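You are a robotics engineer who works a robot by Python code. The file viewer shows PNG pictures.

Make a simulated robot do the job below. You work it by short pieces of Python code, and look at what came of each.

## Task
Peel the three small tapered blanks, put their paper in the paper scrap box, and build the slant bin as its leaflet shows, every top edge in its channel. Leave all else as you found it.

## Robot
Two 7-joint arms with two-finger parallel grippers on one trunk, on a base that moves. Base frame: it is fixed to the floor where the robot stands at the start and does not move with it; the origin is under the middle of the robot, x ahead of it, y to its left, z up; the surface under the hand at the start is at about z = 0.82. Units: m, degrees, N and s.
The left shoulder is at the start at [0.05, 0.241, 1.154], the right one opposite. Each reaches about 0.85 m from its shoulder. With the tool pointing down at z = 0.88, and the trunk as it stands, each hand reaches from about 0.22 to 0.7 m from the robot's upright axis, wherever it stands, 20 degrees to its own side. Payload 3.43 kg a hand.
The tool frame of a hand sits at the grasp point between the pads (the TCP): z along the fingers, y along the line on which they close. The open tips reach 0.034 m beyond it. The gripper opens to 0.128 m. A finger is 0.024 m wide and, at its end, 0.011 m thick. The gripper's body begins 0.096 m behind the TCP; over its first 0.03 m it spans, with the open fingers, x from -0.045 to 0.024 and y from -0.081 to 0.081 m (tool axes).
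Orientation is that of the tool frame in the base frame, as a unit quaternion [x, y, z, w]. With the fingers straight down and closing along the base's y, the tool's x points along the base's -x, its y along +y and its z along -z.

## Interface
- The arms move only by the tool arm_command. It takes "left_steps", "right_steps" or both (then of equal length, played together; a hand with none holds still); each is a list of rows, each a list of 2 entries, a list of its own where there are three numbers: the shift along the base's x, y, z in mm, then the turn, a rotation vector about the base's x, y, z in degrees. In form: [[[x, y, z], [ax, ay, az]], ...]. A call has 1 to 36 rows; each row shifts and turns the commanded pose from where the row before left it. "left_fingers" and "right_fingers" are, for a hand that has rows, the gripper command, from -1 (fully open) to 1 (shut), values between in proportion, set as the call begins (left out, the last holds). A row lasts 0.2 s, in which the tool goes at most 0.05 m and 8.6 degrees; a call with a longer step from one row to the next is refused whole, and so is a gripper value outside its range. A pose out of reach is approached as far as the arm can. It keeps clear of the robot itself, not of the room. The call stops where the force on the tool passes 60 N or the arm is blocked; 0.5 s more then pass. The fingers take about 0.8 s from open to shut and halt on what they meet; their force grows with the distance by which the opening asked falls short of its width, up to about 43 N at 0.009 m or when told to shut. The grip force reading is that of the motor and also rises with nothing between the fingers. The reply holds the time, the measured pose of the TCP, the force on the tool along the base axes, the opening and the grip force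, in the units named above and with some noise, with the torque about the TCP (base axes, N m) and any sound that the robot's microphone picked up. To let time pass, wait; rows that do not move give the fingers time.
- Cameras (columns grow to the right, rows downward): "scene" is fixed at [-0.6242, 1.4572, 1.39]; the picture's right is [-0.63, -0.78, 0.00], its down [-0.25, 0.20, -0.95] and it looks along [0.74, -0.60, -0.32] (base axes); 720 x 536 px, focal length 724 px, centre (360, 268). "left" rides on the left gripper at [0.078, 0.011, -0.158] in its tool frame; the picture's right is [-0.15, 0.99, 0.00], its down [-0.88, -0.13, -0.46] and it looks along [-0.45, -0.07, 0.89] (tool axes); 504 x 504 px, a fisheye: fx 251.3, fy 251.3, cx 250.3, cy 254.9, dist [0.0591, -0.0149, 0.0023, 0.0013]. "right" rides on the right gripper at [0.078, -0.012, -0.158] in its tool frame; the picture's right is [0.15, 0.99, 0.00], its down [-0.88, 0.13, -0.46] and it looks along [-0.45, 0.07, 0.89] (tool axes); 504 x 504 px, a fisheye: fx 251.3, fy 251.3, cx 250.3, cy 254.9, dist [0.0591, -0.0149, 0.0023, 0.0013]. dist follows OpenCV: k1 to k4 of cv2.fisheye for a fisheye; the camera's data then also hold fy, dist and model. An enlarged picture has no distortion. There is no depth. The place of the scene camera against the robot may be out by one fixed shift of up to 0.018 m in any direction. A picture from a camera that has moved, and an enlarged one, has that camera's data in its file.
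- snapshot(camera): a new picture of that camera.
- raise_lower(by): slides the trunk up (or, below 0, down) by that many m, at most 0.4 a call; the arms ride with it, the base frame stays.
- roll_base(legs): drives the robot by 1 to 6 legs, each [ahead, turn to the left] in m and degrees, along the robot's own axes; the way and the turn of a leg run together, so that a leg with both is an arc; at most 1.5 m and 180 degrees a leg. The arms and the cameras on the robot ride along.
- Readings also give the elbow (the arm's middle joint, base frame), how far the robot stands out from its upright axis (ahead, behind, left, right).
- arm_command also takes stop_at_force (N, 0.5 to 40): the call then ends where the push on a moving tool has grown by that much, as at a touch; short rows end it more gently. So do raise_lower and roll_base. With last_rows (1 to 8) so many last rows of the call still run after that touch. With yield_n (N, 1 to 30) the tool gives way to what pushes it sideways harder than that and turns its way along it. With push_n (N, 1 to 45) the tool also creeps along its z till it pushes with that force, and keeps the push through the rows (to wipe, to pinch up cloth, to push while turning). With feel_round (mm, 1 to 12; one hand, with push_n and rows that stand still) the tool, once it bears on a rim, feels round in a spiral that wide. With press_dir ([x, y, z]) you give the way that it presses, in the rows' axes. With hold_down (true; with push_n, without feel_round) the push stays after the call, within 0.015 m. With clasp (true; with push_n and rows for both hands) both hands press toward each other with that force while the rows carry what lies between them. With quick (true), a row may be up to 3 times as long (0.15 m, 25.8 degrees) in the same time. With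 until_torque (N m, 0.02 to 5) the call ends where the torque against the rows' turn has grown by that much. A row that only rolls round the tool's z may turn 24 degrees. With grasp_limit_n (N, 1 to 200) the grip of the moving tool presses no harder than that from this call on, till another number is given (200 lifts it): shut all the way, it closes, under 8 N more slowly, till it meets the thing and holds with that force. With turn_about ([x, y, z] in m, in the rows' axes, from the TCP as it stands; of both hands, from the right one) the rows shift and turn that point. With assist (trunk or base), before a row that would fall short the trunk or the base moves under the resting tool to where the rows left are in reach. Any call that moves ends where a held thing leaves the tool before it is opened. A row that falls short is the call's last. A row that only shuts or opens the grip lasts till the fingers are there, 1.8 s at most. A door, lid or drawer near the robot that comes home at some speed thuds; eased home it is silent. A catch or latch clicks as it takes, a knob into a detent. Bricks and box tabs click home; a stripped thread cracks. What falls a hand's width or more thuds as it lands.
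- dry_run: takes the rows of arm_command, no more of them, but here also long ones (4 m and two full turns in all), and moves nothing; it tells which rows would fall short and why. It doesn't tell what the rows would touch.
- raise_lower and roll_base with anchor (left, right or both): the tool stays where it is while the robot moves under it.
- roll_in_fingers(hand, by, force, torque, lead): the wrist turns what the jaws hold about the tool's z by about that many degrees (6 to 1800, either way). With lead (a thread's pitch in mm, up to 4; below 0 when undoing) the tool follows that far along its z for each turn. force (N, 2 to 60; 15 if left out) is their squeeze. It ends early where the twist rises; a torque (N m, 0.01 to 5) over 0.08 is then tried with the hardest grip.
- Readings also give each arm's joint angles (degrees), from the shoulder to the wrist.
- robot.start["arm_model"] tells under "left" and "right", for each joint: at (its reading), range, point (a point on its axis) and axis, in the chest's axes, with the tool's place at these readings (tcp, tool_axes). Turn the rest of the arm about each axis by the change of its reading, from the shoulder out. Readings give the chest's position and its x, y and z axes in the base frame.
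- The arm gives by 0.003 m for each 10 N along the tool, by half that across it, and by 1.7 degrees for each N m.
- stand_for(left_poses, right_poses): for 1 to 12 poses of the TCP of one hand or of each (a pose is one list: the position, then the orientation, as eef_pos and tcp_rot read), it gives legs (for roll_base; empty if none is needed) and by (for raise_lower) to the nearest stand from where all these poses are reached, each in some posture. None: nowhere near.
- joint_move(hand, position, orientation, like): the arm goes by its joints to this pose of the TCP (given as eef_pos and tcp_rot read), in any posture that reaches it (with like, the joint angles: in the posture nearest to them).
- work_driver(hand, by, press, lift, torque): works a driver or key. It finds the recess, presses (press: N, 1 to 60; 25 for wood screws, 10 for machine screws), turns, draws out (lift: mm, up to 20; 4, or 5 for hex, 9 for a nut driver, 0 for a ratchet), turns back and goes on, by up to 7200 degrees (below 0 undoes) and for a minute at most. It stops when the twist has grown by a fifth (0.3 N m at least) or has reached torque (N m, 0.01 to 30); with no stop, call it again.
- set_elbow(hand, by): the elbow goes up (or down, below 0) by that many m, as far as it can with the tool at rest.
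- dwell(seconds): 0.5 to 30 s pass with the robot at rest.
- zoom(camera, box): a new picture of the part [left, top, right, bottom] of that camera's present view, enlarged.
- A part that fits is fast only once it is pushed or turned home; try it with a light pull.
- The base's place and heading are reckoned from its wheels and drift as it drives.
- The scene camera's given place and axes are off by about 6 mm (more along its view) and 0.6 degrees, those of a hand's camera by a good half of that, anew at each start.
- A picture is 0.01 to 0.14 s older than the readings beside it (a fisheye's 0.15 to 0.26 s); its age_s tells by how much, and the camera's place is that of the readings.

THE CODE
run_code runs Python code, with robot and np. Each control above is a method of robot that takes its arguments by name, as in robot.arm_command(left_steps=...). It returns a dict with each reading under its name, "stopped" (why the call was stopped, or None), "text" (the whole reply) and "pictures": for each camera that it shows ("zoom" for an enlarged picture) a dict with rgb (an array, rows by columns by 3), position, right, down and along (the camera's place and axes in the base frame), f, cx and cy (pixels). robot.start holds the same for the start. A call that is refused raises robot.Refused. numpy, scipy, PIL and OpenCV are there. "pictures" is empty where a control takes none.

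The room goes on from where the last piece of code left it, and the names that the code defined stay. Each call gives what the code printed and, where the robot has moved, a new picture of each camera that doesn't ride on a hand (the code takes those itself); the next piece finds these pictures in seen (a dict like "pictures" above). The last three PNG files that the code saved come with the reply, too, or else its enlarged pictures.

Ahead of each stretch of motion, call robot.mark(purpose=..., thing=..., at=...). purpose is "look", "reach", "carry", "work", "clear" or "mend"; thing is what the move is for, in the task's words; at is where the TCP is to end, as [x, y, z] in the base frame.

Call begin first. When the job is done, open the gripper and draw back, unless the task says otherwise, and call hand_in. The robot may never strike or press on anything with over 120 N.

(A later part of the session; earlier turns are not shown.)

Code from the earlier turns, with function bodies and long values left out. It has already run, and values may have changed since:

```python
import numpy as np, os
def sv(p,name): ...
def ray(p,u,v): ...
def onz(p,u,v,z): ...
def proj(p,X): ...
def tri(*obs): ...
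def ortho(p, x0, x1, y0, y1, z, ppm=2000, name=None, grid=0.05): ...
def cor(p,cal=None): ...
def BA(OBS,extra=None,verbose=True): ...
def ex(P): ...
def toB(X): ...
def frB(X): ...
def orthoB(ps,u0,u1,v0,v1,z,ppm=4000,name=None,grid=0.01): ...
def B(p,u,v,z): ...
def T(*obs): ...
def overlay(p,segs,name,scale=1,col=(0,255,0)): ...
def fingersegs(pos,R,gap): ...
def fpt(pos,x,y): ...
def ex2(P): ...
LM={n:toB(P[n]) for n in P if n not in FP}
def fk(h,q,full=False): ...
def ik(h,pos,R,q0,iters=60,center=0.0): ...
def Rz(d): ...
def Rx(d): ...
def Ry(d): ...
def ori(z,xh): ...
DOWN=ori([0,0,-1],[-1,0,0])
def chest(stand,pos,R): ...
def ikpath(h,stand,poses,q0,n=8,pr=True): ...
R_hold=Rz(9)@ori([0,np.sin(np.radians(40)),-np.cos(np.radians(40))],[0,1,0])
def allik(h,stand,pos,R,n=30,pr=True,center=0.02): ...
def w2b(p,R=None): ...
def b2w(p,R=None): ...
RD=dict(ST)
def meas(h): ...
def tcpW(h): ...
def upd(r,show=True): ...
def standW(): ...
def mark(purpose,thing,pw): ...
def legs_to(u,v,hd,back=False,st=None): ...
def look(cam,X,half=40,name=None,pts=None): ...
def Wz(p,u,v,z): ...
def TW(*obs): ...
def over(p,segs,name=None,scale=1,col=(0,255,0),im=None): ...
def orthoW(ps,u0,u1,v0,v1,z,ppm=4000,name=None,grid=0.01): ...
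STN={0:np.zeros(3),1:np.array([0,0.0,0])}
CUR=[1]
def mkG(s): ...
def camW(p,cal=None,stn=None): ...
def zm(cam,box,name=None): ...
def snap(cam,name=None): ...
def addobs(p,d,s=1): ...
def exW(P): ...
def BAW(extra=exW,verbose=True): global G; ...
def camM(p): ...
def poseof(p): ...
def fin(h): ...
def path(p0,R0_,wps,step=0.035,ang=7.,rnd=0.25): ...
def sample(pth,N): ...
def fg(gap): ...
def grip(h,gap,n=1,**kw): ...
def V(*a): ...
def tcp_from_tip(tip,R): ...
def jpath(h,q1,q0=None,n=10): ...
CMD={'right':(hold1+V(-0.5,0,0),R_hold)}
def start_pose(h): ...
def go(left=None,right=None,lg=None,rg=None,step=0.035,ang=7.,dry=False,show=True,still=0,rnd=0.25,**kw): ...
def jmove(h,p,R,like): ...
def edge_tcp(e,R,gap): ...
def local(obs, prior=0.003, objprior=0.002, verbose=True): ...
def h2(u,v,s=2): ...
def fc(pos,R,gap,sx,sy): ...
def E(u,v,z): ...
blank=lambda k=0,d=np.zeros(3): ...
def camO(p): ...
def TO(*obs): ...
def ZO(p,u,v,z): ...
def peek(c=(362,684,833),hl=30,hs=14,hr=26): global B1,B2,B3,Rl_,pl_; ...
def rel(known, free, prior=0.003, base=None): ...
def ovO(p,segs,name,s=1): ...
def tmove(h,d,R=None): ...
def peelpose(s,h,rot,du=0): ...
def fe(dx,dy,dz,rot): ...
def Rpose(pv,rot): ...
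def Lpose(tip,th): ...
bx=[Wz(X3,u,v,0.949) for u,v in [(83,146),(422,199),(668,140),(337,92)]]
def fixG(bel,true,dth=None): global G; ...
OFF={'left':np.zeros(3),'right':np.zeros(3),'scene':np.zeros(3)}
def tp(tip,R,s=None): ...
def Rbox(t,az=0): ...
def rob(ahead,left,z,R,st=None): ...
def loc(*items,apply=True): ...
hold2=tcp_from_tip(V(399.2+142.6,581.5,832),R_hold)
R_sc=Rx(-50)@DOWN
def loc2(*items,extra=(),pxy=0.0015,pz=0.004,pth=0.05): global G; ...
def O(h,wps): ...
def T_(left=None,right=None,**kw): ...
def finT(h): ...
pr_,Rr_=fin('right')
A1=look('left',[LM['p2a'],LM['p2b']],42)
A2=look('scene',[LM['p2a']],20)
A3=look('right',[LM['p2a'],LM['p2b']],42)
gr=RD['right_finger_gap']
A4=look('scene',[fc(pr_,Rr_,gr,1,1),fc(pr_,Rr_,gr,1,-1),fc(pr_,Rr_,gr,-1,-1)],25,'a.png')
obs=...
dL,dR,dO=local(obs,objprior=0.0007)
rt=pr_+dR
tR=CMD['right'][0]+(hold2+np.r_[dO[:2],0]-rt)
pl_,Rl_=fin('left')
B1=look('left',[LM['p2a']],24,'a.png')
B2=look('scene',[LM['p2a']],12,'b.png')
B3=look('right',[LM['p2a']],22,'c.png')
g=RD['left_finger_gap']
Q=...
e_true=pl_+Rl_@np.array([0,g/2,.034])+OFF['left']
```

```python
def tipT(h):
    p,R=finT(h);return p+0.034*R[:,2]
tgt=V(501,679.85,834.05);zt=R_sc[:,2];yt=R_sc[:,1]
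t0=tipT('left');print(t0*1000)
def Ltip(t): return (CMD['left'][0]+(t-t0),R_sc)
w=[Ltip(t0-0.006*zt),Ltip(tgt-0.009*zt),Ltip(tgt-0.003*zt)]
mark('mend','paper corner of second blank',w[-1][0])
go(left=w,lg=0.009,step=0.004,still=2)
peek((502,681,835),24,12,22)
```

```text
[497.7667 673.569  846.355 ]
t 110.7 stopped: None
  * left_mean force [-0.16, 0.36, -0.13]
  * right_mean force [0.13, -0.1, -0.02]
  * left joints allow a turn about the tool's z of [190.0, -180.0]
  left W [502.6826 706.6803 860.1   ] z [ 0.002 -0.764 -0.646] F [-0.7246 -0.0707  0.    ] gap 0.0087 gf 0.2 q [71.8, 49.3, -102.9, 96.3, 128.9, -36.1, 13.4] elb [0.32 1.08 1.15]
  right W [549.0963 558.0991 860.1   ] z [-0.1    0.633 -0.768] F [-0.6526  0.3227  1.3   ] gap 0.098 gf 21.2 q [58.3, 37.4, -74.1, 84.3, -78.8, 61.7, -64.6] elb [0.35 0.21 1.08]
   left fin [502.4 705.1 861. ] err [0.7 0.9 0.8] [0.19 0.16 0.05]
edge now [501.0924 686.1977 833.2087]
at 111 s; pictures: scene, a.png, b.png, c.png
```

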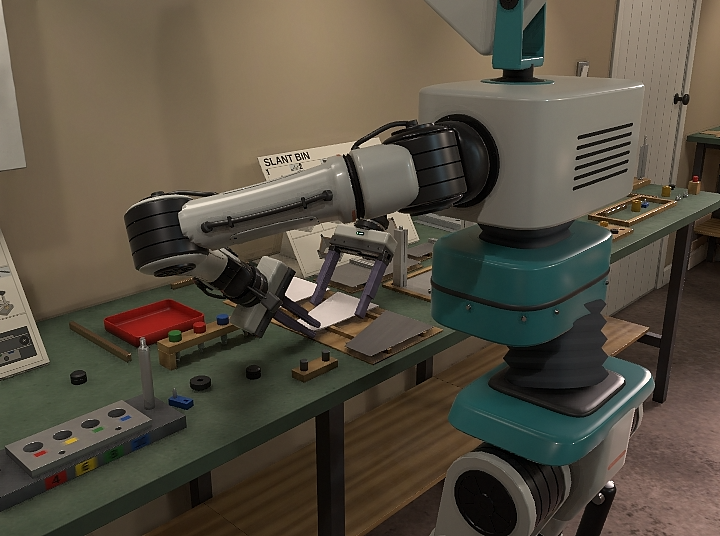

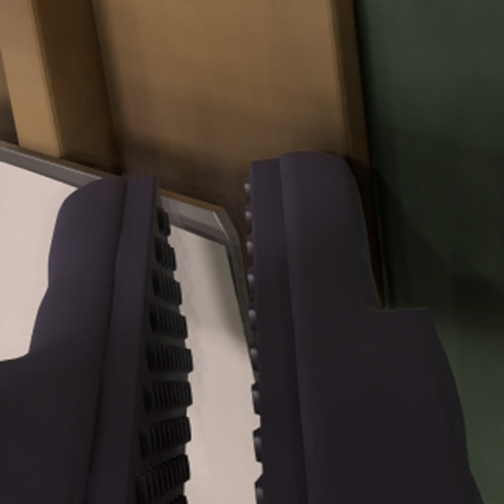

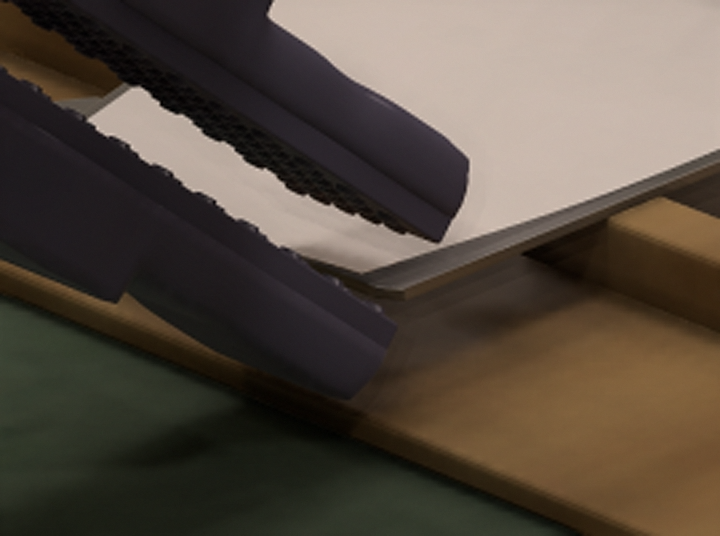

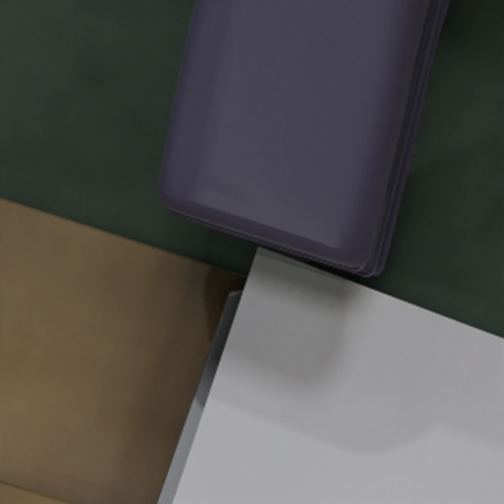

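```python
g=RD['left_finger_gap']
Q=rel([(B2,'left',fc(pl_,Rl_,g,1,1),398,327),(B2,'left',fc(pl_,Rl_,g,1,-1),440,242),(B3,'left',fc(pl_,Rl_,g,-1,1),377,275),(B3,'left',fc(pl_,Rl_,g,-1,-1),364,273)],
 {'pc':[(B2,362,274),(B3,259,246),(B1,224,244)],'ba':[(B2,403,291),(B3,229,294),(B1,219,208)]},prior=0.002)
for n in Q: print(n,(Q[n]*1000).round(1),'tool',(Rl_.T@(Q[n]-pl_-OFF['left'])*1000).round(1))
be=Q['ba']+V(0,2,0);print('blank edge in tool',(Rl_.T@(be-pl_-OFF['left'])*1000).round(1))
```

```text
res [0.5 0.4 0.5 0.1 0.1 0.  0.1 0.2 0.3 0.1] dL [-1.3  4.3 -2.5] dR [-3.1  1.7 -1.6]
pc [498.8 683.7 835.2] tool [ 2.3  1.2 34.6]
ba [496.7 679.  831.9] tool [ 4.3  0.7 40.4]
blank edge in tool [ 4.3  2.  38.9]
at 111 s; pictures: none, as the robot has not moved
```

```python
w=tmove('left',(0,0,4.6));mark('reach','paper corner of second blank',w[0])
go(left=[w],step=0.003,still=1)
B3=look('right',[V(502,681,835)],22,'c.png');B2=look('scene',[V(502,681,835)],12,'b.png');B1=look('left',[V(502,681,835)],24,'a.png')
pl_,Rl_=fin('left')
```

```text
t 111.5 stopped: None
  * left joints allow a turn about the tool's z of [190.0, -180.0]
  left W [502.1774 702.808  857.9   ] z [ 0.002 -0.764 -0.646] F [0.2064 0.5722 0.7   ] gap 0.0086 gf 0.1 q [71.6, 48.7, -103.0, 96.2, 128.5, -35.5, 13.8] elb [0.32 1.08 1.14]
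  right W [549.0963 558.0991 860.1   ] z [-0.1    0.633 -0.768] F [-0.0444  0.3131 -0.1   ] gap 0.098 gf 21.0 q [58.3, 37.4, -74.1, 84.3, -78.8, 61.7, -64.6] elb [0.35 0.21 1.08]
   left fin [502.1 700.5 857.6] err [ 0.5 -0.2  0.3] [0.26 0.15 0.12]
at 111 s; pictures: scene, c.png, b.png, a.png
```

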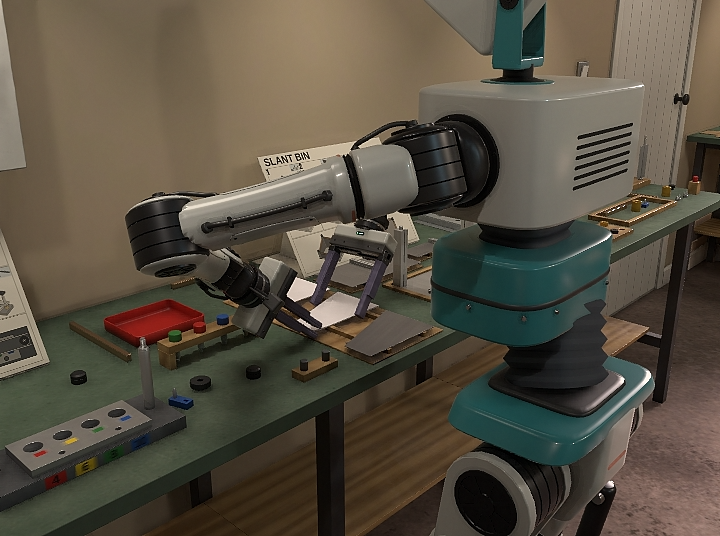

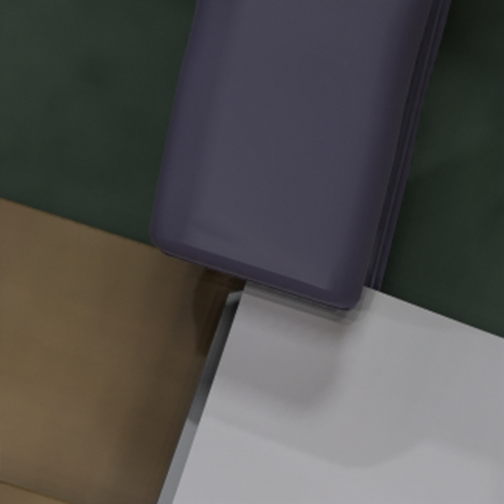

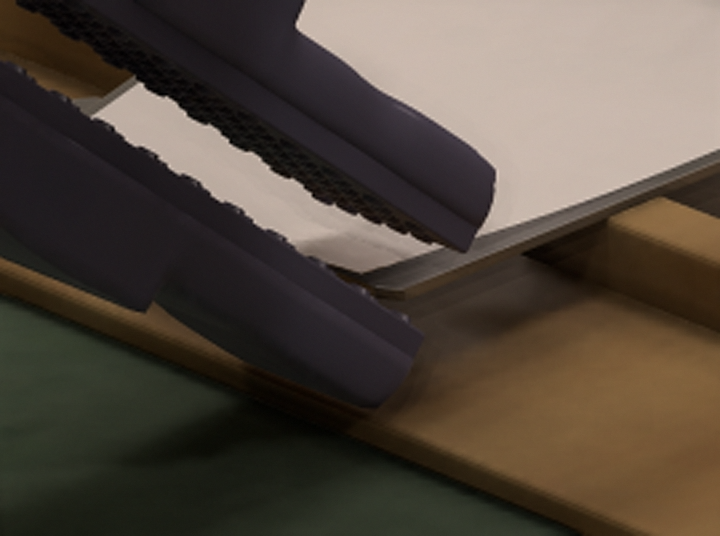

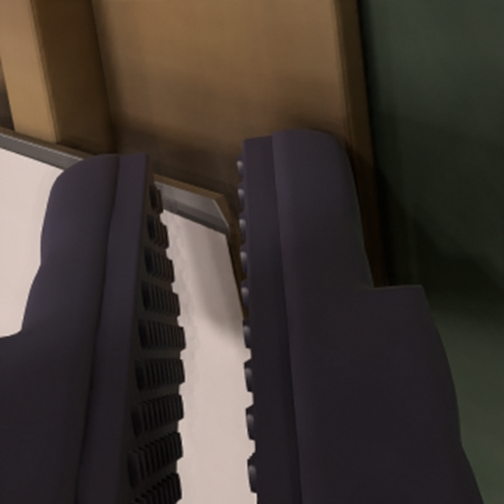

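```python
mark('work','paper of second blank',CMD['left'][0])
grip('left',0,n=2)
B3=look('right',[V(502,678,835)],26,'c.png');B2=look('scene',[V(502,678,835)],12,'b.png');B1=look('left',[V(502,678,835)],24,'a.png')
```

```text
t 112.3 stopped: None
  * left_mean force [0.66, -2.15, 4.78]
  * right_mean force [0.02, 0.61, 0.38]
  * left joints allow a turn about the tool's z of [190.0, -180.0]
  left W [502.675  699.9721 862.8   ] z [ 0.004 -0.775 -0.632] F [ 0.7735 -4.1063  8.4   ] gap 0.0014 gf 43.2 q [71.2, 48.8, -102.2, 96.3, 129.4, -35.6, 12.8] elb [0.32 1.08 1.14]
  right W [547.8882 557.6085 859.7   ] z [-0.097  0.636 -0.765] F [0.6442 0.1871 1.5   ] gap 0.098 gf 20.8 q [58.2, 37.4, -74.1, 84.2, -78.7, 61.7, -64.5] elb [0.35 0.21 1.08]
at 112 s; pictures: scene, c.png, b.png, a.png
```

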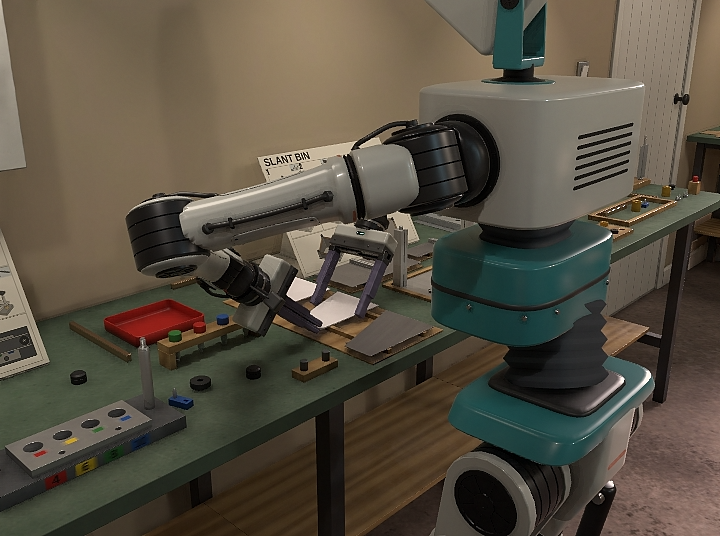

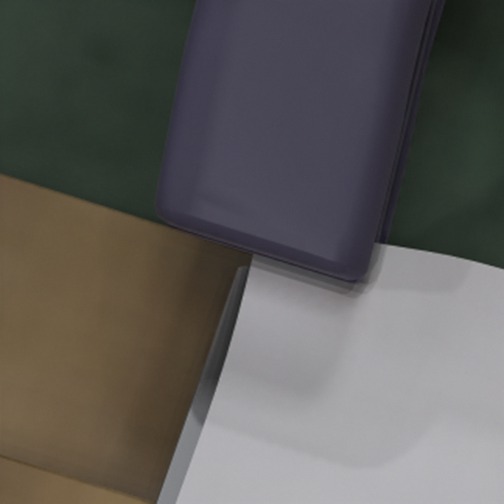

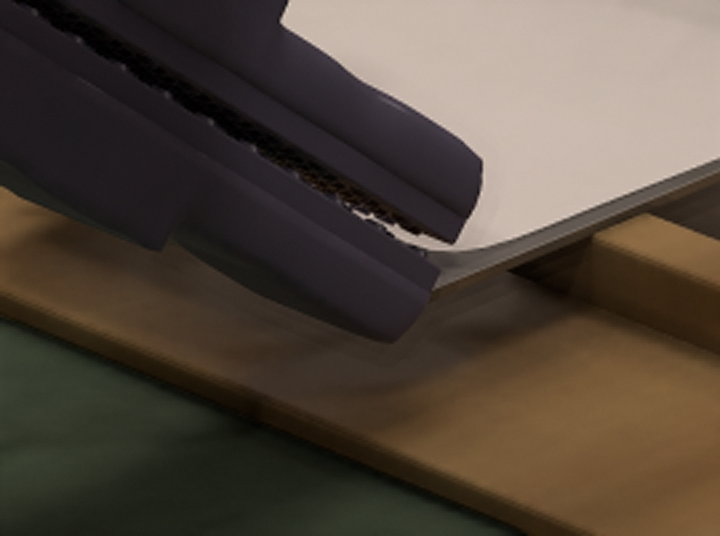

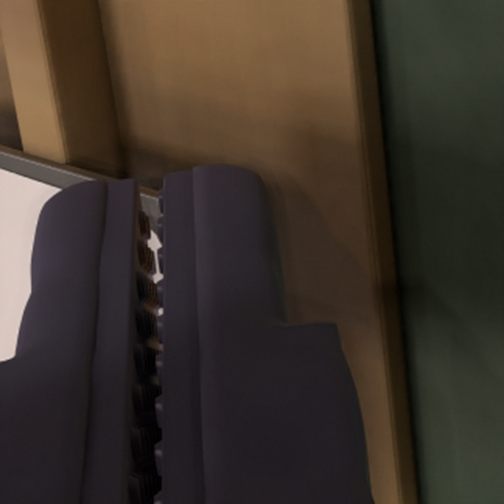

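```python
def Lp(tip,th,s=None): return tp(tip,Rx(-th)@DOWN,s)
wl=[Lp((501,677,844),49,0.003),Lp((503,668,858),41,0.005),Lp((506,650,882),33,0.006)]
mark('work','paper of second blank',wl[-1][0])
T_(left=wl,ang=4,still=1)
A2=look('scene',[V(495,690,830),V(614,510,825),V(495,510,825),V(506,650,900)],40,'b.png')
A1=look('left',[V(495,690,832),V(614,560,832),V(495,560,832)],60,'a.png')
```

```text
t 115.6 stopped: None
  * left joints allow a turn about the tool's z of [220.0, -160.0]
  left W [507.4416 667.6868 906.6   ] z [-0.008 -0.536 -0.844] F [-0.9933 -0.4282  0.3   ] gap 0.0013 gf 43.0 q [96.1, 36.0, -118.1, 102.8, 112.3, -37.7, 49.9] elb [0.37 1.03 1.23]
  right W [548.8455 557.84   860.3   ] z [-0.095  0.635 -0.767] F [ 0.5002 -0.5998  0.8   ] gap 0.098 gf 20.3 q [59.3, 37.6, -75.7, 84.3, -77.8, 60.8, -64.5] elb [0.35 0.21 1.09]
   left fin [505.8 666.9 905.9] err [-1.5  2.7 -7.1] [ 0.69  0.54 -0.11]
at 116 s; pictures: scene, b.png, a.png
```

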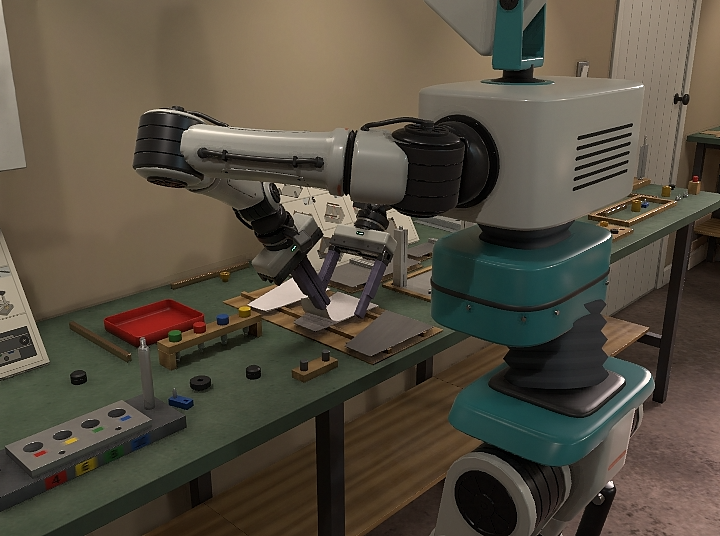

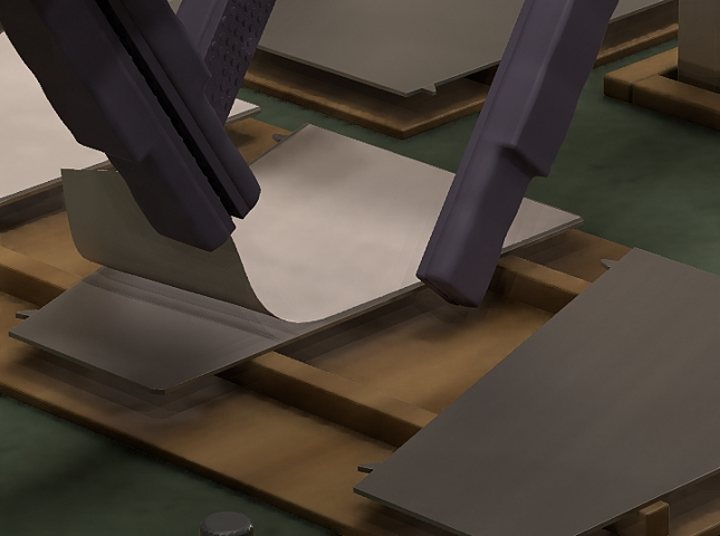

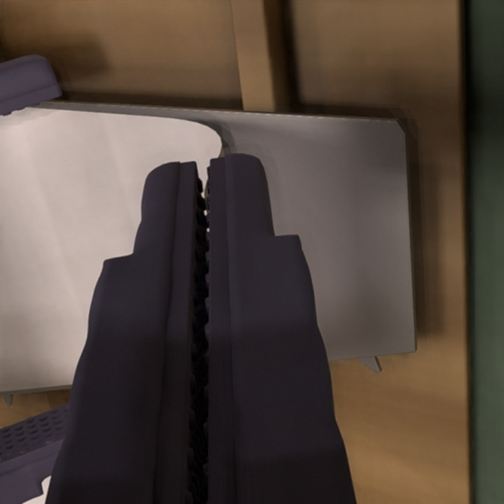

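```python
CMD.pop('left')
wl=[Lp((512,625,920),28),Lp((520,604,965),26),Lp((525,597,1005),24),Lp((528,610,1040),22)]
mark('work','paper of second blank',wl[-1][0])
T_(left=wl,step=0.009,ang=3,still=1)
A2=look('scene',[V(495,690,830),V(614,510,825),V(495,510,825),V(525,600,1040)],40,'b.png')
A1=look('left',[V(495,690,832),V(614,510,832),V(495,510,832)],70,'a.png')
```

```text
t 120.2 stopped: None
  * left joints allow a turn about the tool's z of [240.0, -130.0]
  left W [ 529.8391  621.1959 1074.7   ] z [ 0.003 -0.379 -0.926] F [0.126  0.6886 0.1   ] gap 0.0013 gf 42.8 q [114.9, 23.4, -108.6, 94.1, 123.1, -61.2, 60.5] elb [0.38 0.97 1.33]
  right W [548.5324 557.7956 860.3   ] z [-0.1    0.633 -0.768] F [-0.3491 -0.2411  1.4   ] gap 0.098 gf 20.6 q [59.2, 37.5, -75.7, 84.1, -77.8, 60.9, -64.9] elb [0.35 0.21 1.09]
   left fin [ 529.   618.7 1073.4] err [-0.2  0.2 -0.7] [-0.18 -0.08 -0.05]
at 120 s; pictures: scene, b.png, a.png
```

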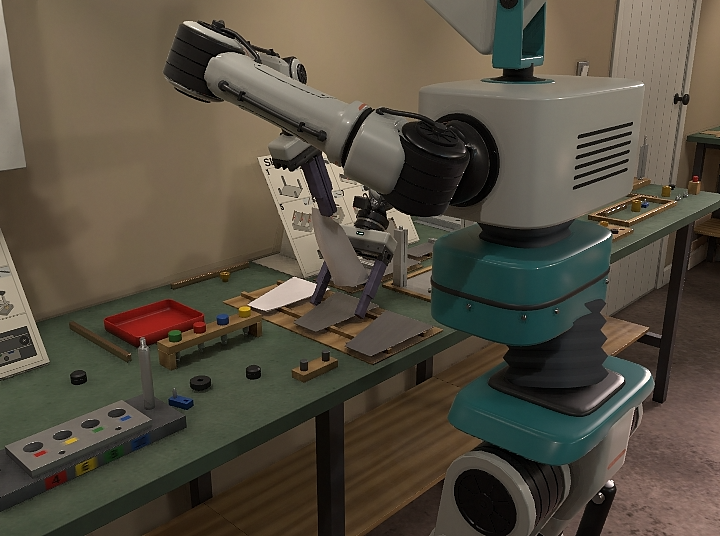

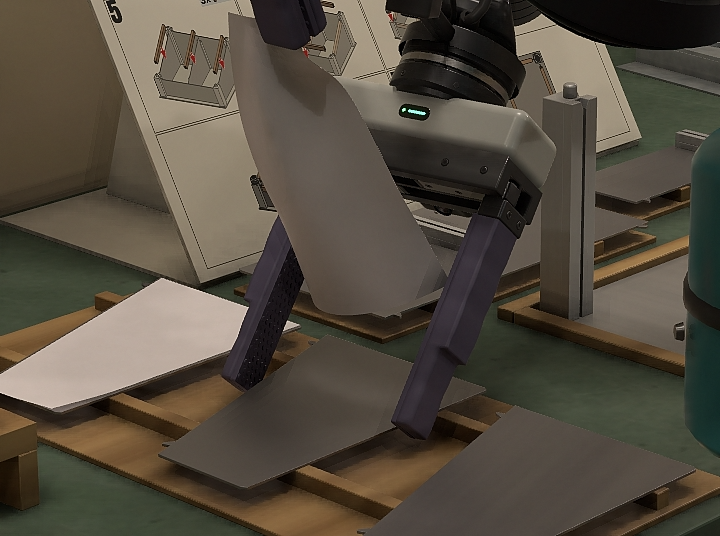

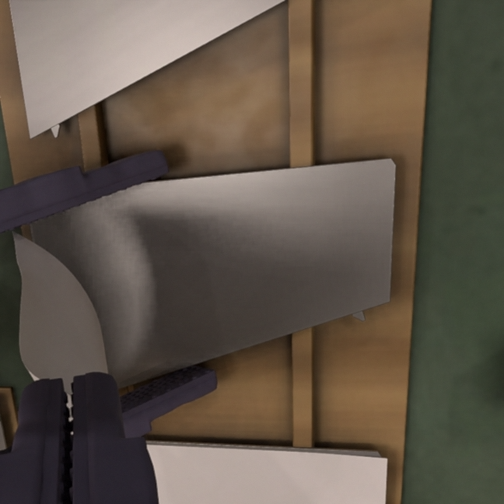

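```python
def to_box_trip(k):
    pR1,RR1=CMD['right'];tR_=rob(0.39,-0.14,1.09,R_hold)
    mark('clear',k+' tapered blank',tR_[0])
    grip('right',0.116)
    tl=tipT('left')*1000
    go(right=[(pR1+V(0,-2,35),RR1,0.02),(pR1+V(-15,-5,150),RR1),tR_],left=[Lp((tl[0]-10,tl[1]+50,tl[2]+30),20),rob(0.38,0.14,1.19,Rx(-15)@DOWN)],step=0.04,rg=0.120)
    L=legs_to(0.035,-0.185,0)[:2];print(L)
    mark('carry','paper to the scrap box',V(150,-540,1190))
    upd(robot.roll_base(legs=L));CMD.clear()
    n=max(STN)+1;STN[n]=STN[CUR[0]].copy();CUR[0]=n;print(standW())
to_box_trip('second')
OFF={'left':np.zeros(3),'right':np.zeros(3),'scene':np.zeros(3)}
Lv=snap('left');orthoW([Lv],0.25,0.85,-1.0,-0.15,0.83,ppm=1100,name='a.png',grid=0.05)
Rv=snap('right');over(Rv,[bx+[bx[0]]],'c.png',2);
```

```text
t 121.0 stopped: None
  * left_mean force [0.21, -0.09, -0.11]
  * right_mean force [0.3, 0.3, -0.57]
  * right joints allow a turn about the tool's z of [280.0, -100.0]
  left W [ 529.9015  620.9812 1074.3   ] z [ 0.001 -0.377 -0.926] F [-0.1607  0.2327  0.4   ] gap 0.0013 gf 43.3 q [114.9, 23.4, -108.6, 94.0, 123.1, -61.2, 60.5] elb [0.38 0.97 1.33]
  right W [548.5324 557.7956 860.4   ] z [-0.1    0.633 -0.768] F [0. 0. 0.] gap 0.1162 gf 0.1 q [59.2, 37.5, -75.7, 84.1, -77.8, 60.9, -64.9] elb [0.36 0.21 1.09]
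t 123.5 stopped: None
  * left joints allow a turn about the tool's z of [250.0, -130.0]
  * right joints allow a turn about the tool's z of [230.0, -130.0]
  left W [ 451.3331  761.6205 1191.2   ] z [ 0.011 -0.263 -0.965] F [-0.2687 -0.3575  0.1   ] gap 0.0013 gf 42.9 q [134.7, 45.4, -106.7, 107.9, 131.3, -83.0, 59.8] elb [0.28 1.07 1.37]
  right W [ 467.2351  476.2979 1092.2   ] z [-0.111  0.633 -0.767] F [ 0.2855 -0.6622 -0.2   ] gap 0.1204 gf 0.1 q [75.7, 60.4, -61.6, 111.7, -61.1, 80.2, -47.7] elb [0.3  0.12 1.18]
   left fin [ 451.4  760.9 1190.3] err [0.5 1.3 0.3] [-0.11 -0.14 -0.04]
   right fin [ 467.4  478.3 1089.5] err [ 1.  -1.5 -0.5] [ 0.01 -0.08  0.14]
[[0.0, -93.91405990482023], [0.7980834775698465, 0.0]]
t 131.9 stopped: None
  left W [ 156.8935 -560.7797 1190.6   ] z [-0.263  0.008 -0.965] F [-0.6969  0.6358  0.4   ] gap 0.0013 gf 43.1 q [134.6, 45.2, -106.7, 107.7, 131.3, -83.2, 59.8] elb [ 0.47 -0.41  1.37]
  right W [-128.5612 -559.0703 1091.8   ] z [ 0.639  0.077 -0.765] F [0.1524 0.2771 0.6   ] gap 0.1204 gf 0.1 q [75.6, 60.3, -61.6, 111.7, -61.0, 80.3, -47.8] elb [-0.47 -0.37  1.18]
(np.float64(0.03557619402130596), np.float64(-0.17097603534669414), np.float64(-92.26969072056363), 1.2156)
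at 132 s; pictures: scene, a.png, c.png
```

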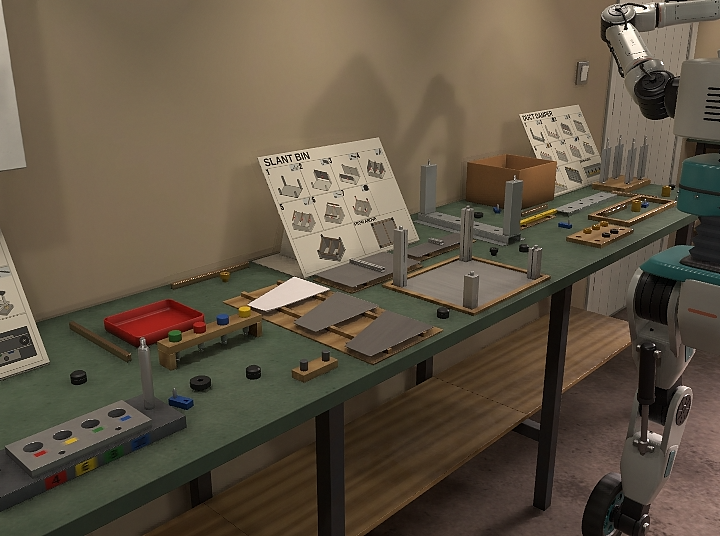

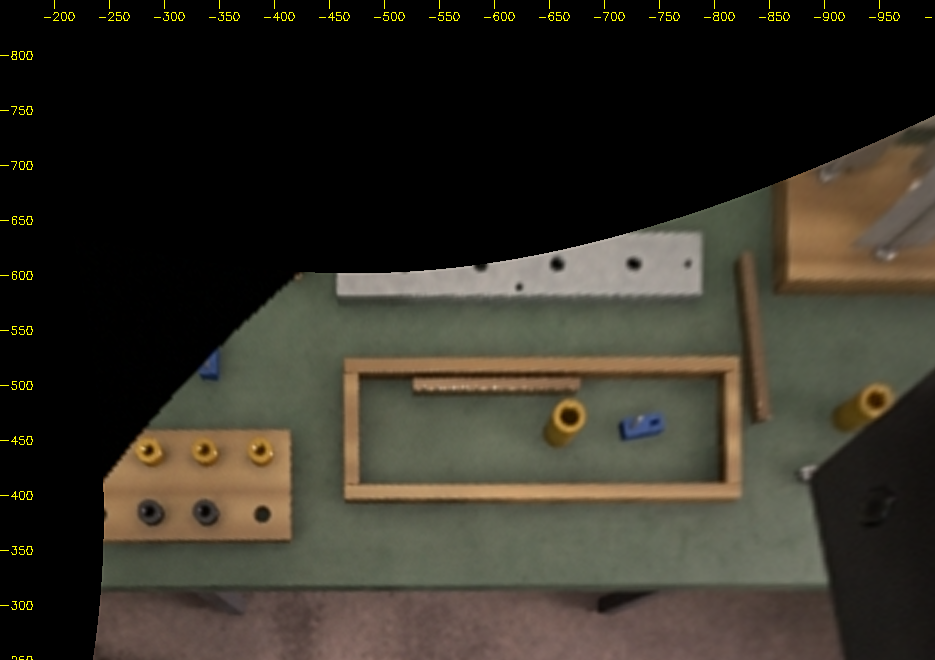

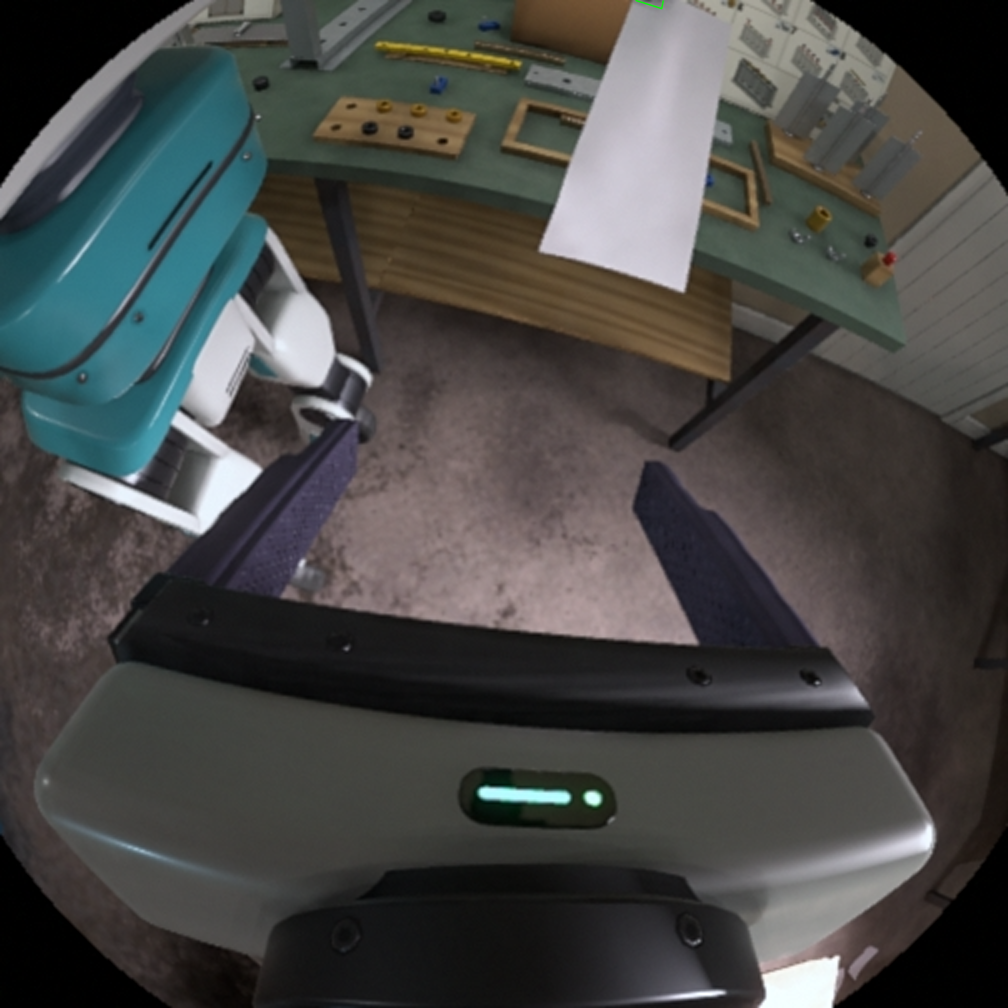

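```python
fixG(V(395,-464,0),V(404,-468,0),-0.004)
wb=[tp((560,-600,1140),Rbox(38,-45)),tp((800,-455,1140),Rbox(50,-30))]
wb2=[tp((820,-450,1075),Rbox(46,-30),0.03),tp((835,-455,990),Rbox(40,-28),0.03),tp((815,-470,915),Rbox(33,-25),0.03)]
qs=ikpath('left',standW(),wb+wb2,RD['left_joint angles'])
go(left=wb+wb2,dry=True,step=0.045)
```

```text
fix -0.23 [ 9. -4.] res [0.]
left [ 153.   92. -123.  123.   67. -106.  -21.] err 0.000 elbow [ 0.59 -0.26  1.22] wrist [ 0.44 -0.48  1.35]
left [114. 124. -81. 113.  52. -86. -49.] err 0.000 elbow [ 0.56 -0.1   1.16] wrist [ 0.62 -0.35  1.31]
Traceback (most recent call last):
  File "code84", line 5, in <module>
    qs=ikpath('left',standW(),wb+wb2,RD['left_joint angles'])
  File "code21", line 47, in ikpath
    for pos,R in poses:
        ^^^^^
ValueError: too many values to unpack (expected 2)
at 132 s; pictures: none, as the robot has not moved
```

```python
def ikp(h,wps,st=None,q0=None,**kw): return ikpath(h,st or standW(),[w[:2] for w in wps],q0 if q0 is not None else RD[h+'_joint angles'],**kw)
ikp('left',wb+wb2)
def reachok(left=None,right=None,step=0.045,ang=7.):
    pt={h:path(*start_pose(h),w,step,ang) for h,w in (('left',left),('right',right)) if w}
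    N=min(36,int(np.ceil(max(p[0] for p in pt.values())))+1)
    t=robot.dry_run(**{h+'_steps':sample(p,N) for h,p in pt.items()})['text'];print(t);return t.startswith('every row')
if reachok(left=wb+wb2):
    mark('carry','paper to the scrap box',wb2[-1][0])
    go(left=wb,step=0.045,still=1)
    Lv=snap('left');over(Lv,[bx+[bx[0]]],'a.png',2)
    X3=zm('scene',[440,70,640,220],'b.png')
```

```text
left [ 153.   92. -123.  123.   67. -106.  -21.] err 0.000 elbow [ 0.59 -0.26  1.22] wrist [ 0.44 -0.48  1.35]
left [114. 124. -81. 113.  52. -86. -49.] err 0.000 elbow [ 0.56 -0.1   1.16] wrist [ 0.62 -0.35  1.31]
left [114. 126. -90. 108.  52. -78. -50.] err 0.000 elbow [ 0.55 -0.09  1.15] wrist [ 0.65 -0.35  1.26]
left [ 114.  124. -102.  100.   51.  -70.  -47.] err 0.000 elbow [ 0.56 -0.1   1.15] wrist [ 0.68 -0.37  1.2 ]
left [ 116.  119. -115.   95.   52.  -67.  -38.] err 0.000 elbow [ 0.57 -0.13  1.15] wrist [ 0.68 -0.41  1.14]
every row is in reach
t 136.2 stopped: None
  * left joints allow a turn about the tool's z of [130.0, -240.0]
  left W [ 776.1709 -439.628  1163.4   ] z [ 0.664 -0.383 -0.642] F [-0.0431  0.3133 -0.1   ] gap 0.0013 gf 43.4 q [138.2, 123.3, -91.3, 113.3, 43.7, -96.2, -58.8] elb [ 0.56 -0.14  1.1 ]
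  right W [-121.7859 -562.1554 1091.8   ] z [ 0.64   0.074 -0.765] F [-1.1301 -0.6024  0.2   ] gap 0.1204 gf 0.0 q [75.5, 60.4, -61.6, 111.7, -61.1, 80.2, -47.8] elb [-0.47 -0.37  1.18]
   left fin [ 777.5 -438.4 1163.4] err [0.1 3.6 1.5] [ 0.17 -0.13  0.03]
at 137 s; pictures: scene, a.png, b.png
```

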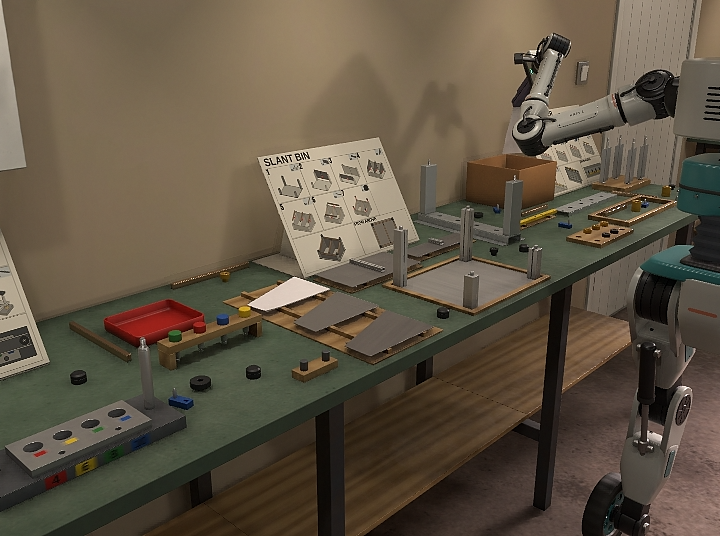

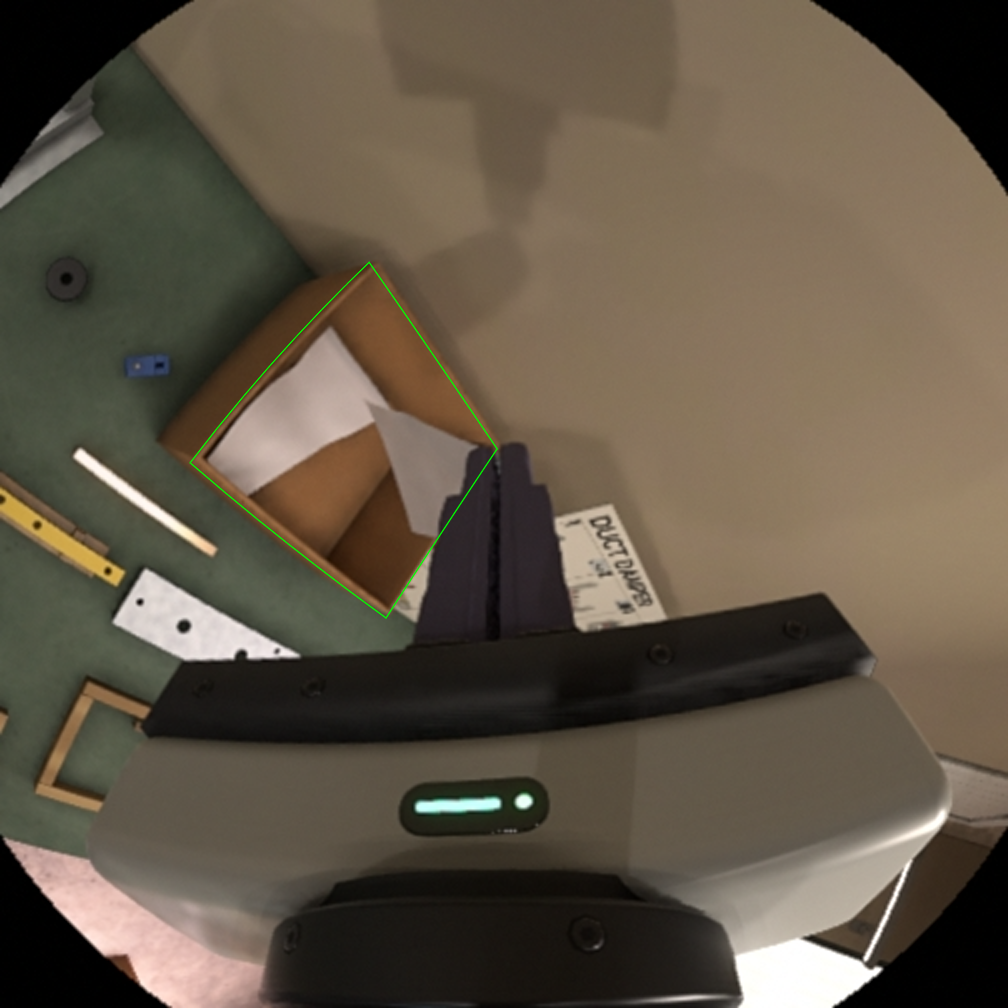

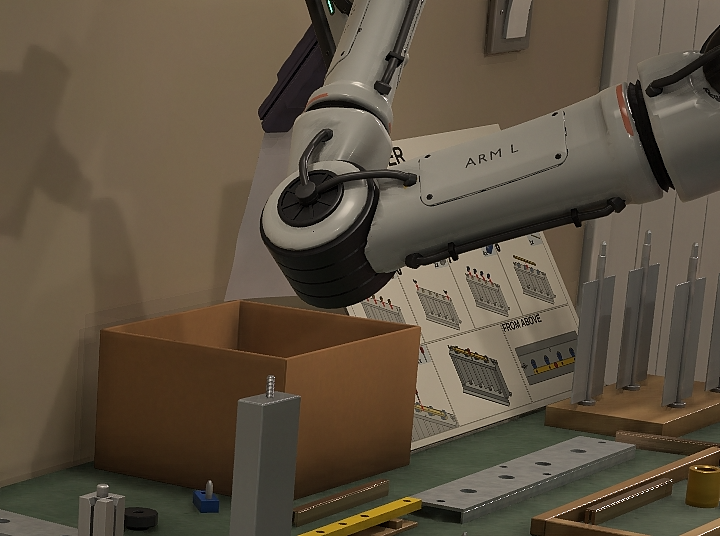

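```python
X,e=TW((X3,224,299),(Lv,*h2(365,401)));print(X*1000,e)
for z in (0.97,0.985,1.0): print(Wz(Lv,*h2(412,533),z)*1000)
upd(robot.set_elbow(hand='left',by=0.07));CMD.pop('left',None)
if b2w(RD['left_elbow'])[2]>1.14 and reachok(left=wb2):
    go(left=wb2,step=0.03)
    Lv=snap('left');over(Lv,[bx+[bx[0]]],'b.png',2)
    mark('clear','paper in the scrap box',V(780,-445,1060))
    go(left=[tp((815,-470,925),Rbox(33,-25),0.005),tp((800,-465,1030),Rbox(42,-30))],lg=0.03,step=0.03,still=1)
    Lv=snap('left');over(Lv,[bx+[bx[0]]],'a.png',2)
```

```text
[ 843.4471 -465.4976  980.6854] [0.0349 0.0349]
[ 800.3422 -577.7364  970.    ]
[ 796.3279 -564.6473  985.    ]
[ 792.3136 -551.5582 1000.    ]
t 138.0 stopped: None
  left W [ 776.2508 -439.7447 1163.4   ] z [ 0.664 -0.383 -0.642] F [ 0.43   0.123 -0.2  ] gap 0.0013 gf 43.0 q [107.9, 125.0, -78.1, 113.4, 54.5, -82.9, -47.3] elb [ 0.55 -0.09  1.17]
  right W [-121.7859 -562.1554 1091.8   ] z [ 0.64   0.074 -0.765] F [0.6449 0.1845 0.4   ] gap 0.1204 gf 0.1 q [75.3, 60.4, -61.7, 111.7, -61.2, 80.0, -48.0] elb [-0.47 -0.37  1.19]
every row is in reach
t 140.4 stopped: None
  * left joints allow a turn about the tool's z of [140.0, -240.0]
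  left W [ 797.5078 -463.1539  941.9   ] z [ 0.497 -0.234 -0.836] F [ 0.1598 -0.2334  0.1   ] gap 0.0013 gf 42.9 q [107.2, 117.4, -111.8, 95.2, 54.8, -63.0, -35.0] elb [ 0.57 -0.13  1.17]
  right W [-121.7859 -562.1554 1091.8   ] z [ 0.64   0.074 -0.765] F [0.3069 0.553  0.1   ] gap 0.1204 gf 0.2 q [75.5, 60.4, -61.6, 111.7, -61.1, 80.1, -47.8] elb [-0.47 -0.37  1.18]
   left fin [ 799.  -462.8  942.8] err [ 0.8 -0.6 -0.7] [-0.17 -0.24 -0.17]
t 142.2 stopped: None
  * left joints allow a turn about the tool's z of [140.0, -240.0]
  left W [ 781.0978 -457.3363 1056.    ] z [ 0.58  -0.336 -0.742] F [ 0.2828 -0.6633 -0.6   ] gap 0.0305 gf 0.1 q [106.8, 124.3, -93.6, 108.6, 53.9, -73.3, -41.9] elb [ 0.56 -0.1   1.17]
  right W [-121.6692 -562.0755 1092.1   ] z [ 0.64   0.076 -0.765] F [-0.3133 -0.0431  1.3   ] gap 0.1204 gf 0.1 q [76.0, 60.3, -61.4, 111.6, -60.8, 80.5, -47.5] elb [-0.47 -0.37  1.18]
   left fin [ 780.2 -456.8 1054.2] err [-0.1 -3.1 -1. ] [-0.39  0.12  0.42]
at 142 s; pictures: scene, b.png, a.png
```

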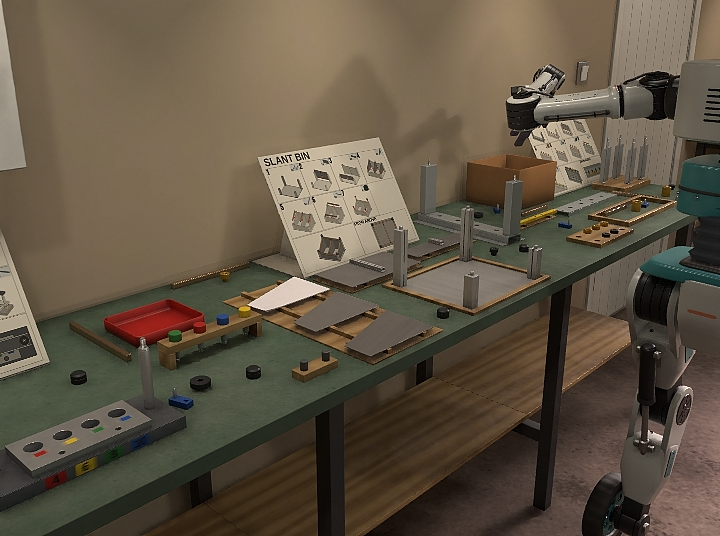

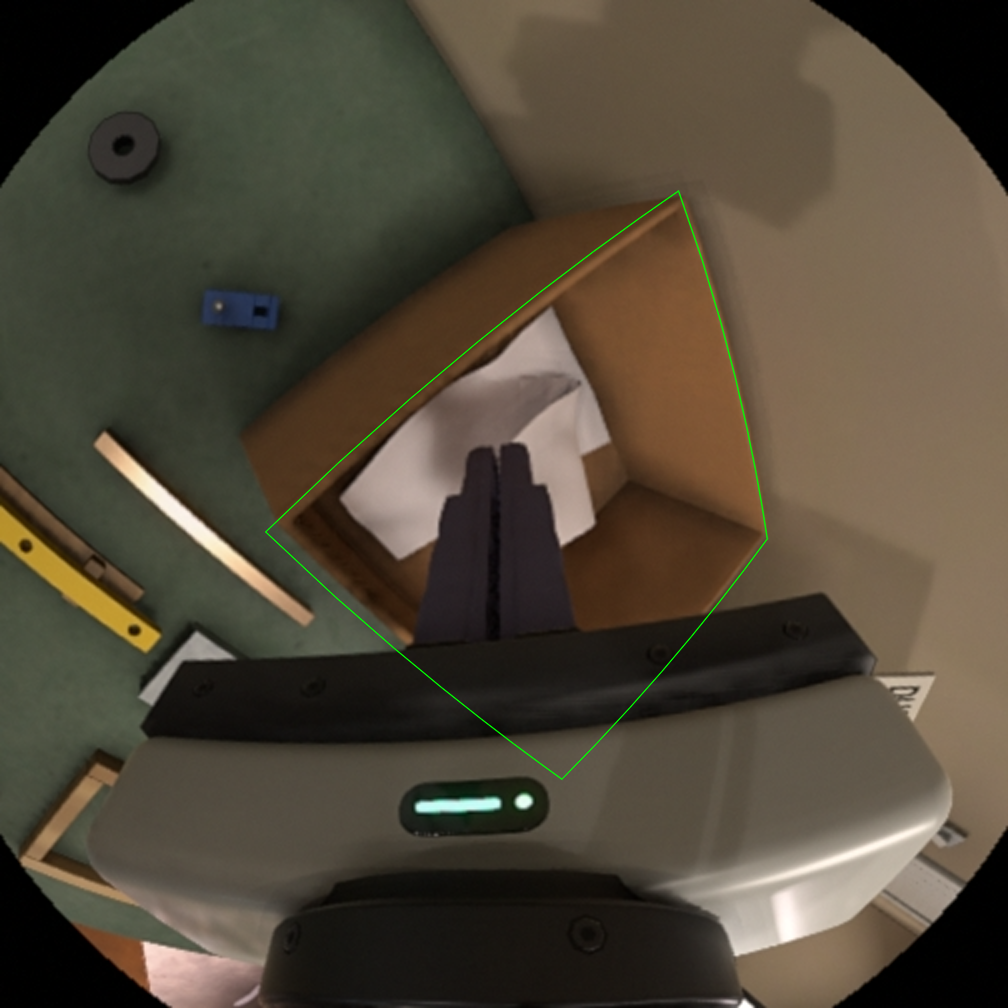

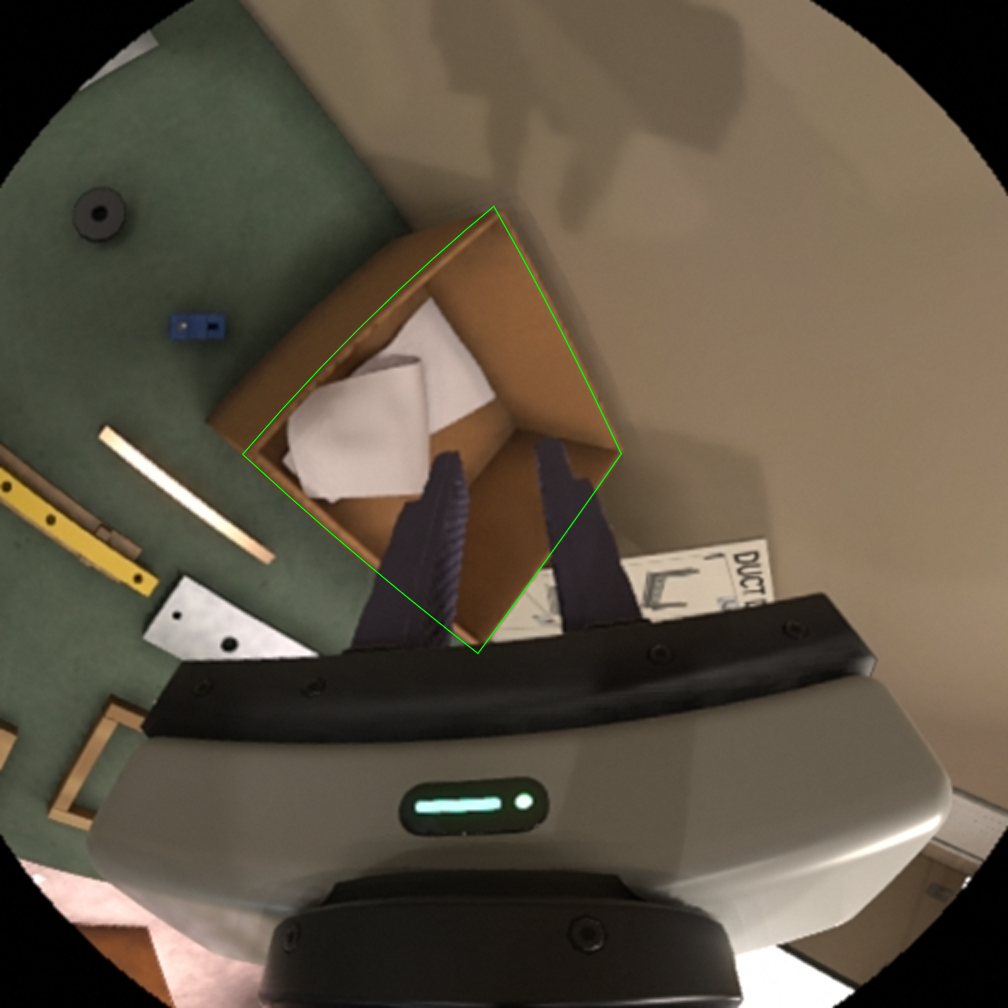

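```python
def back_trip(u0,v0,thing,leftpose,lg,hd=0):
    wret=[tp((540,-600,1070),Rbox(25,-50)),leftpose]
    ikp('left',wret);assert reachok(left=wret)
    mark('clear','scrap box',wret[-1][0])
    go(left=wret,step=0.045,ang=8,lg=lg)
    L=legs_to(u0,v0,hd,back=True);print(L)
    mark('reach',thing,V(u0*1000+430,v0*1000+170,1070))
    upd(robot.roll_base(legs=L));CMD.clear()
    n=max(STN)+1;STN[n]=STN[CUR[0]].copy();CUR[0]=n;print(standW())
back_trip(0.105,0.63,'third tapered blank',rob(0.48,0.15,1.06,Rx(-30)@DOWN),0.009)
A1=look('left',[LM[n] for n in ('p3a','p3b','p2d')]+[V(600,850,870),V(760,500,830)],70);over(A1,[LM[n] for n in LM],'a.png',2)
A3=look('right',[LM[n] for n in ('p3a','p3b','p2d')]+[V(600,850,870),V(760,500,830)],70);over(A3,[LM[n] for n in LM],'c.png',2)
A2=look('scene',[V(600,950,880),V(640,500,820),V(760,500,830)],30,'b.png')
```

```text
left [107.  92. -86. 118.  76. -98. -25.] err 0.000 elbow [ 0.59 -0.26  1.22] wrist [ 0.47 -0.51  1.31]
left [ 95.  51. -88.  97. 115. -74.  44.] err 0.000 elbow [ 0.5  -0.45  1.23] wrist [ 0.29 -0.67  1.26]
every row is in reach
t 146.2 stopped: None
  * left joints allow a turn about the tool's z of [220.0, -130.0]
  left W [ 174.3844 -664.2729 1061.2   ] z [-0.502  0.02  -0.865] F [-0.3069 -0.553   0.5   ] gap 0.009 gf 0.1 q [95.2, 51.3, -88.0, 96.9, 115.1, -74.0, 44.1] elb [ 0.5  -0.45  1.24]
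  right W [-121.5893 -562.1922 1092.1   ] z [ 0.64   0.075 -0.765] F [0.3868 0.4363 0.2   ] gap 0.1204 gf 0.1 q [75.9, 60.3, -61.5, 111.6, -60.9, 80.5, -47.6] elb [-0.47 -0.37  1.18]
   left fin [ 174.4 -662.5 1061.2] err [-0.3 -2.4  1.2] [-0.12  0.11  0.25]
[[0.0, -1.7142789677997143], [-0.8061307136173631, 0.0], [0.0, 94.21315280641568]]
t 154.6 stopped: None
  left W [ 586.8858  769.2116 1059.7   ] z [-0.004 -0.501 -0.866] F [ 0.1966 -0.0368  1.    ] gap 0.009 gf 0.0 q [95.1, 51.4, -88.0, 97.0, 115.0, -73.9, 44.1] elb [0.37 1.09 1.23]
  right W [ 492.7796  470.7284 1091.7   ] z [-0.089  0.634 -0.768] F [ 0.0431 -0.3133  0.3   ] gap 0.1204 gf 0.1 q [75.9, 60.2, -61.5, 111.5, -60.9, 80.5, -47.6] elb [0.31 0.12 1.18]
(np.float64(0.10090179886934474), np.float64(0.624633013042967), np.float64(-0.9988738386159453), 1.2144)
at 155 s; pictures: scene, a.png, c.png, b.png
```

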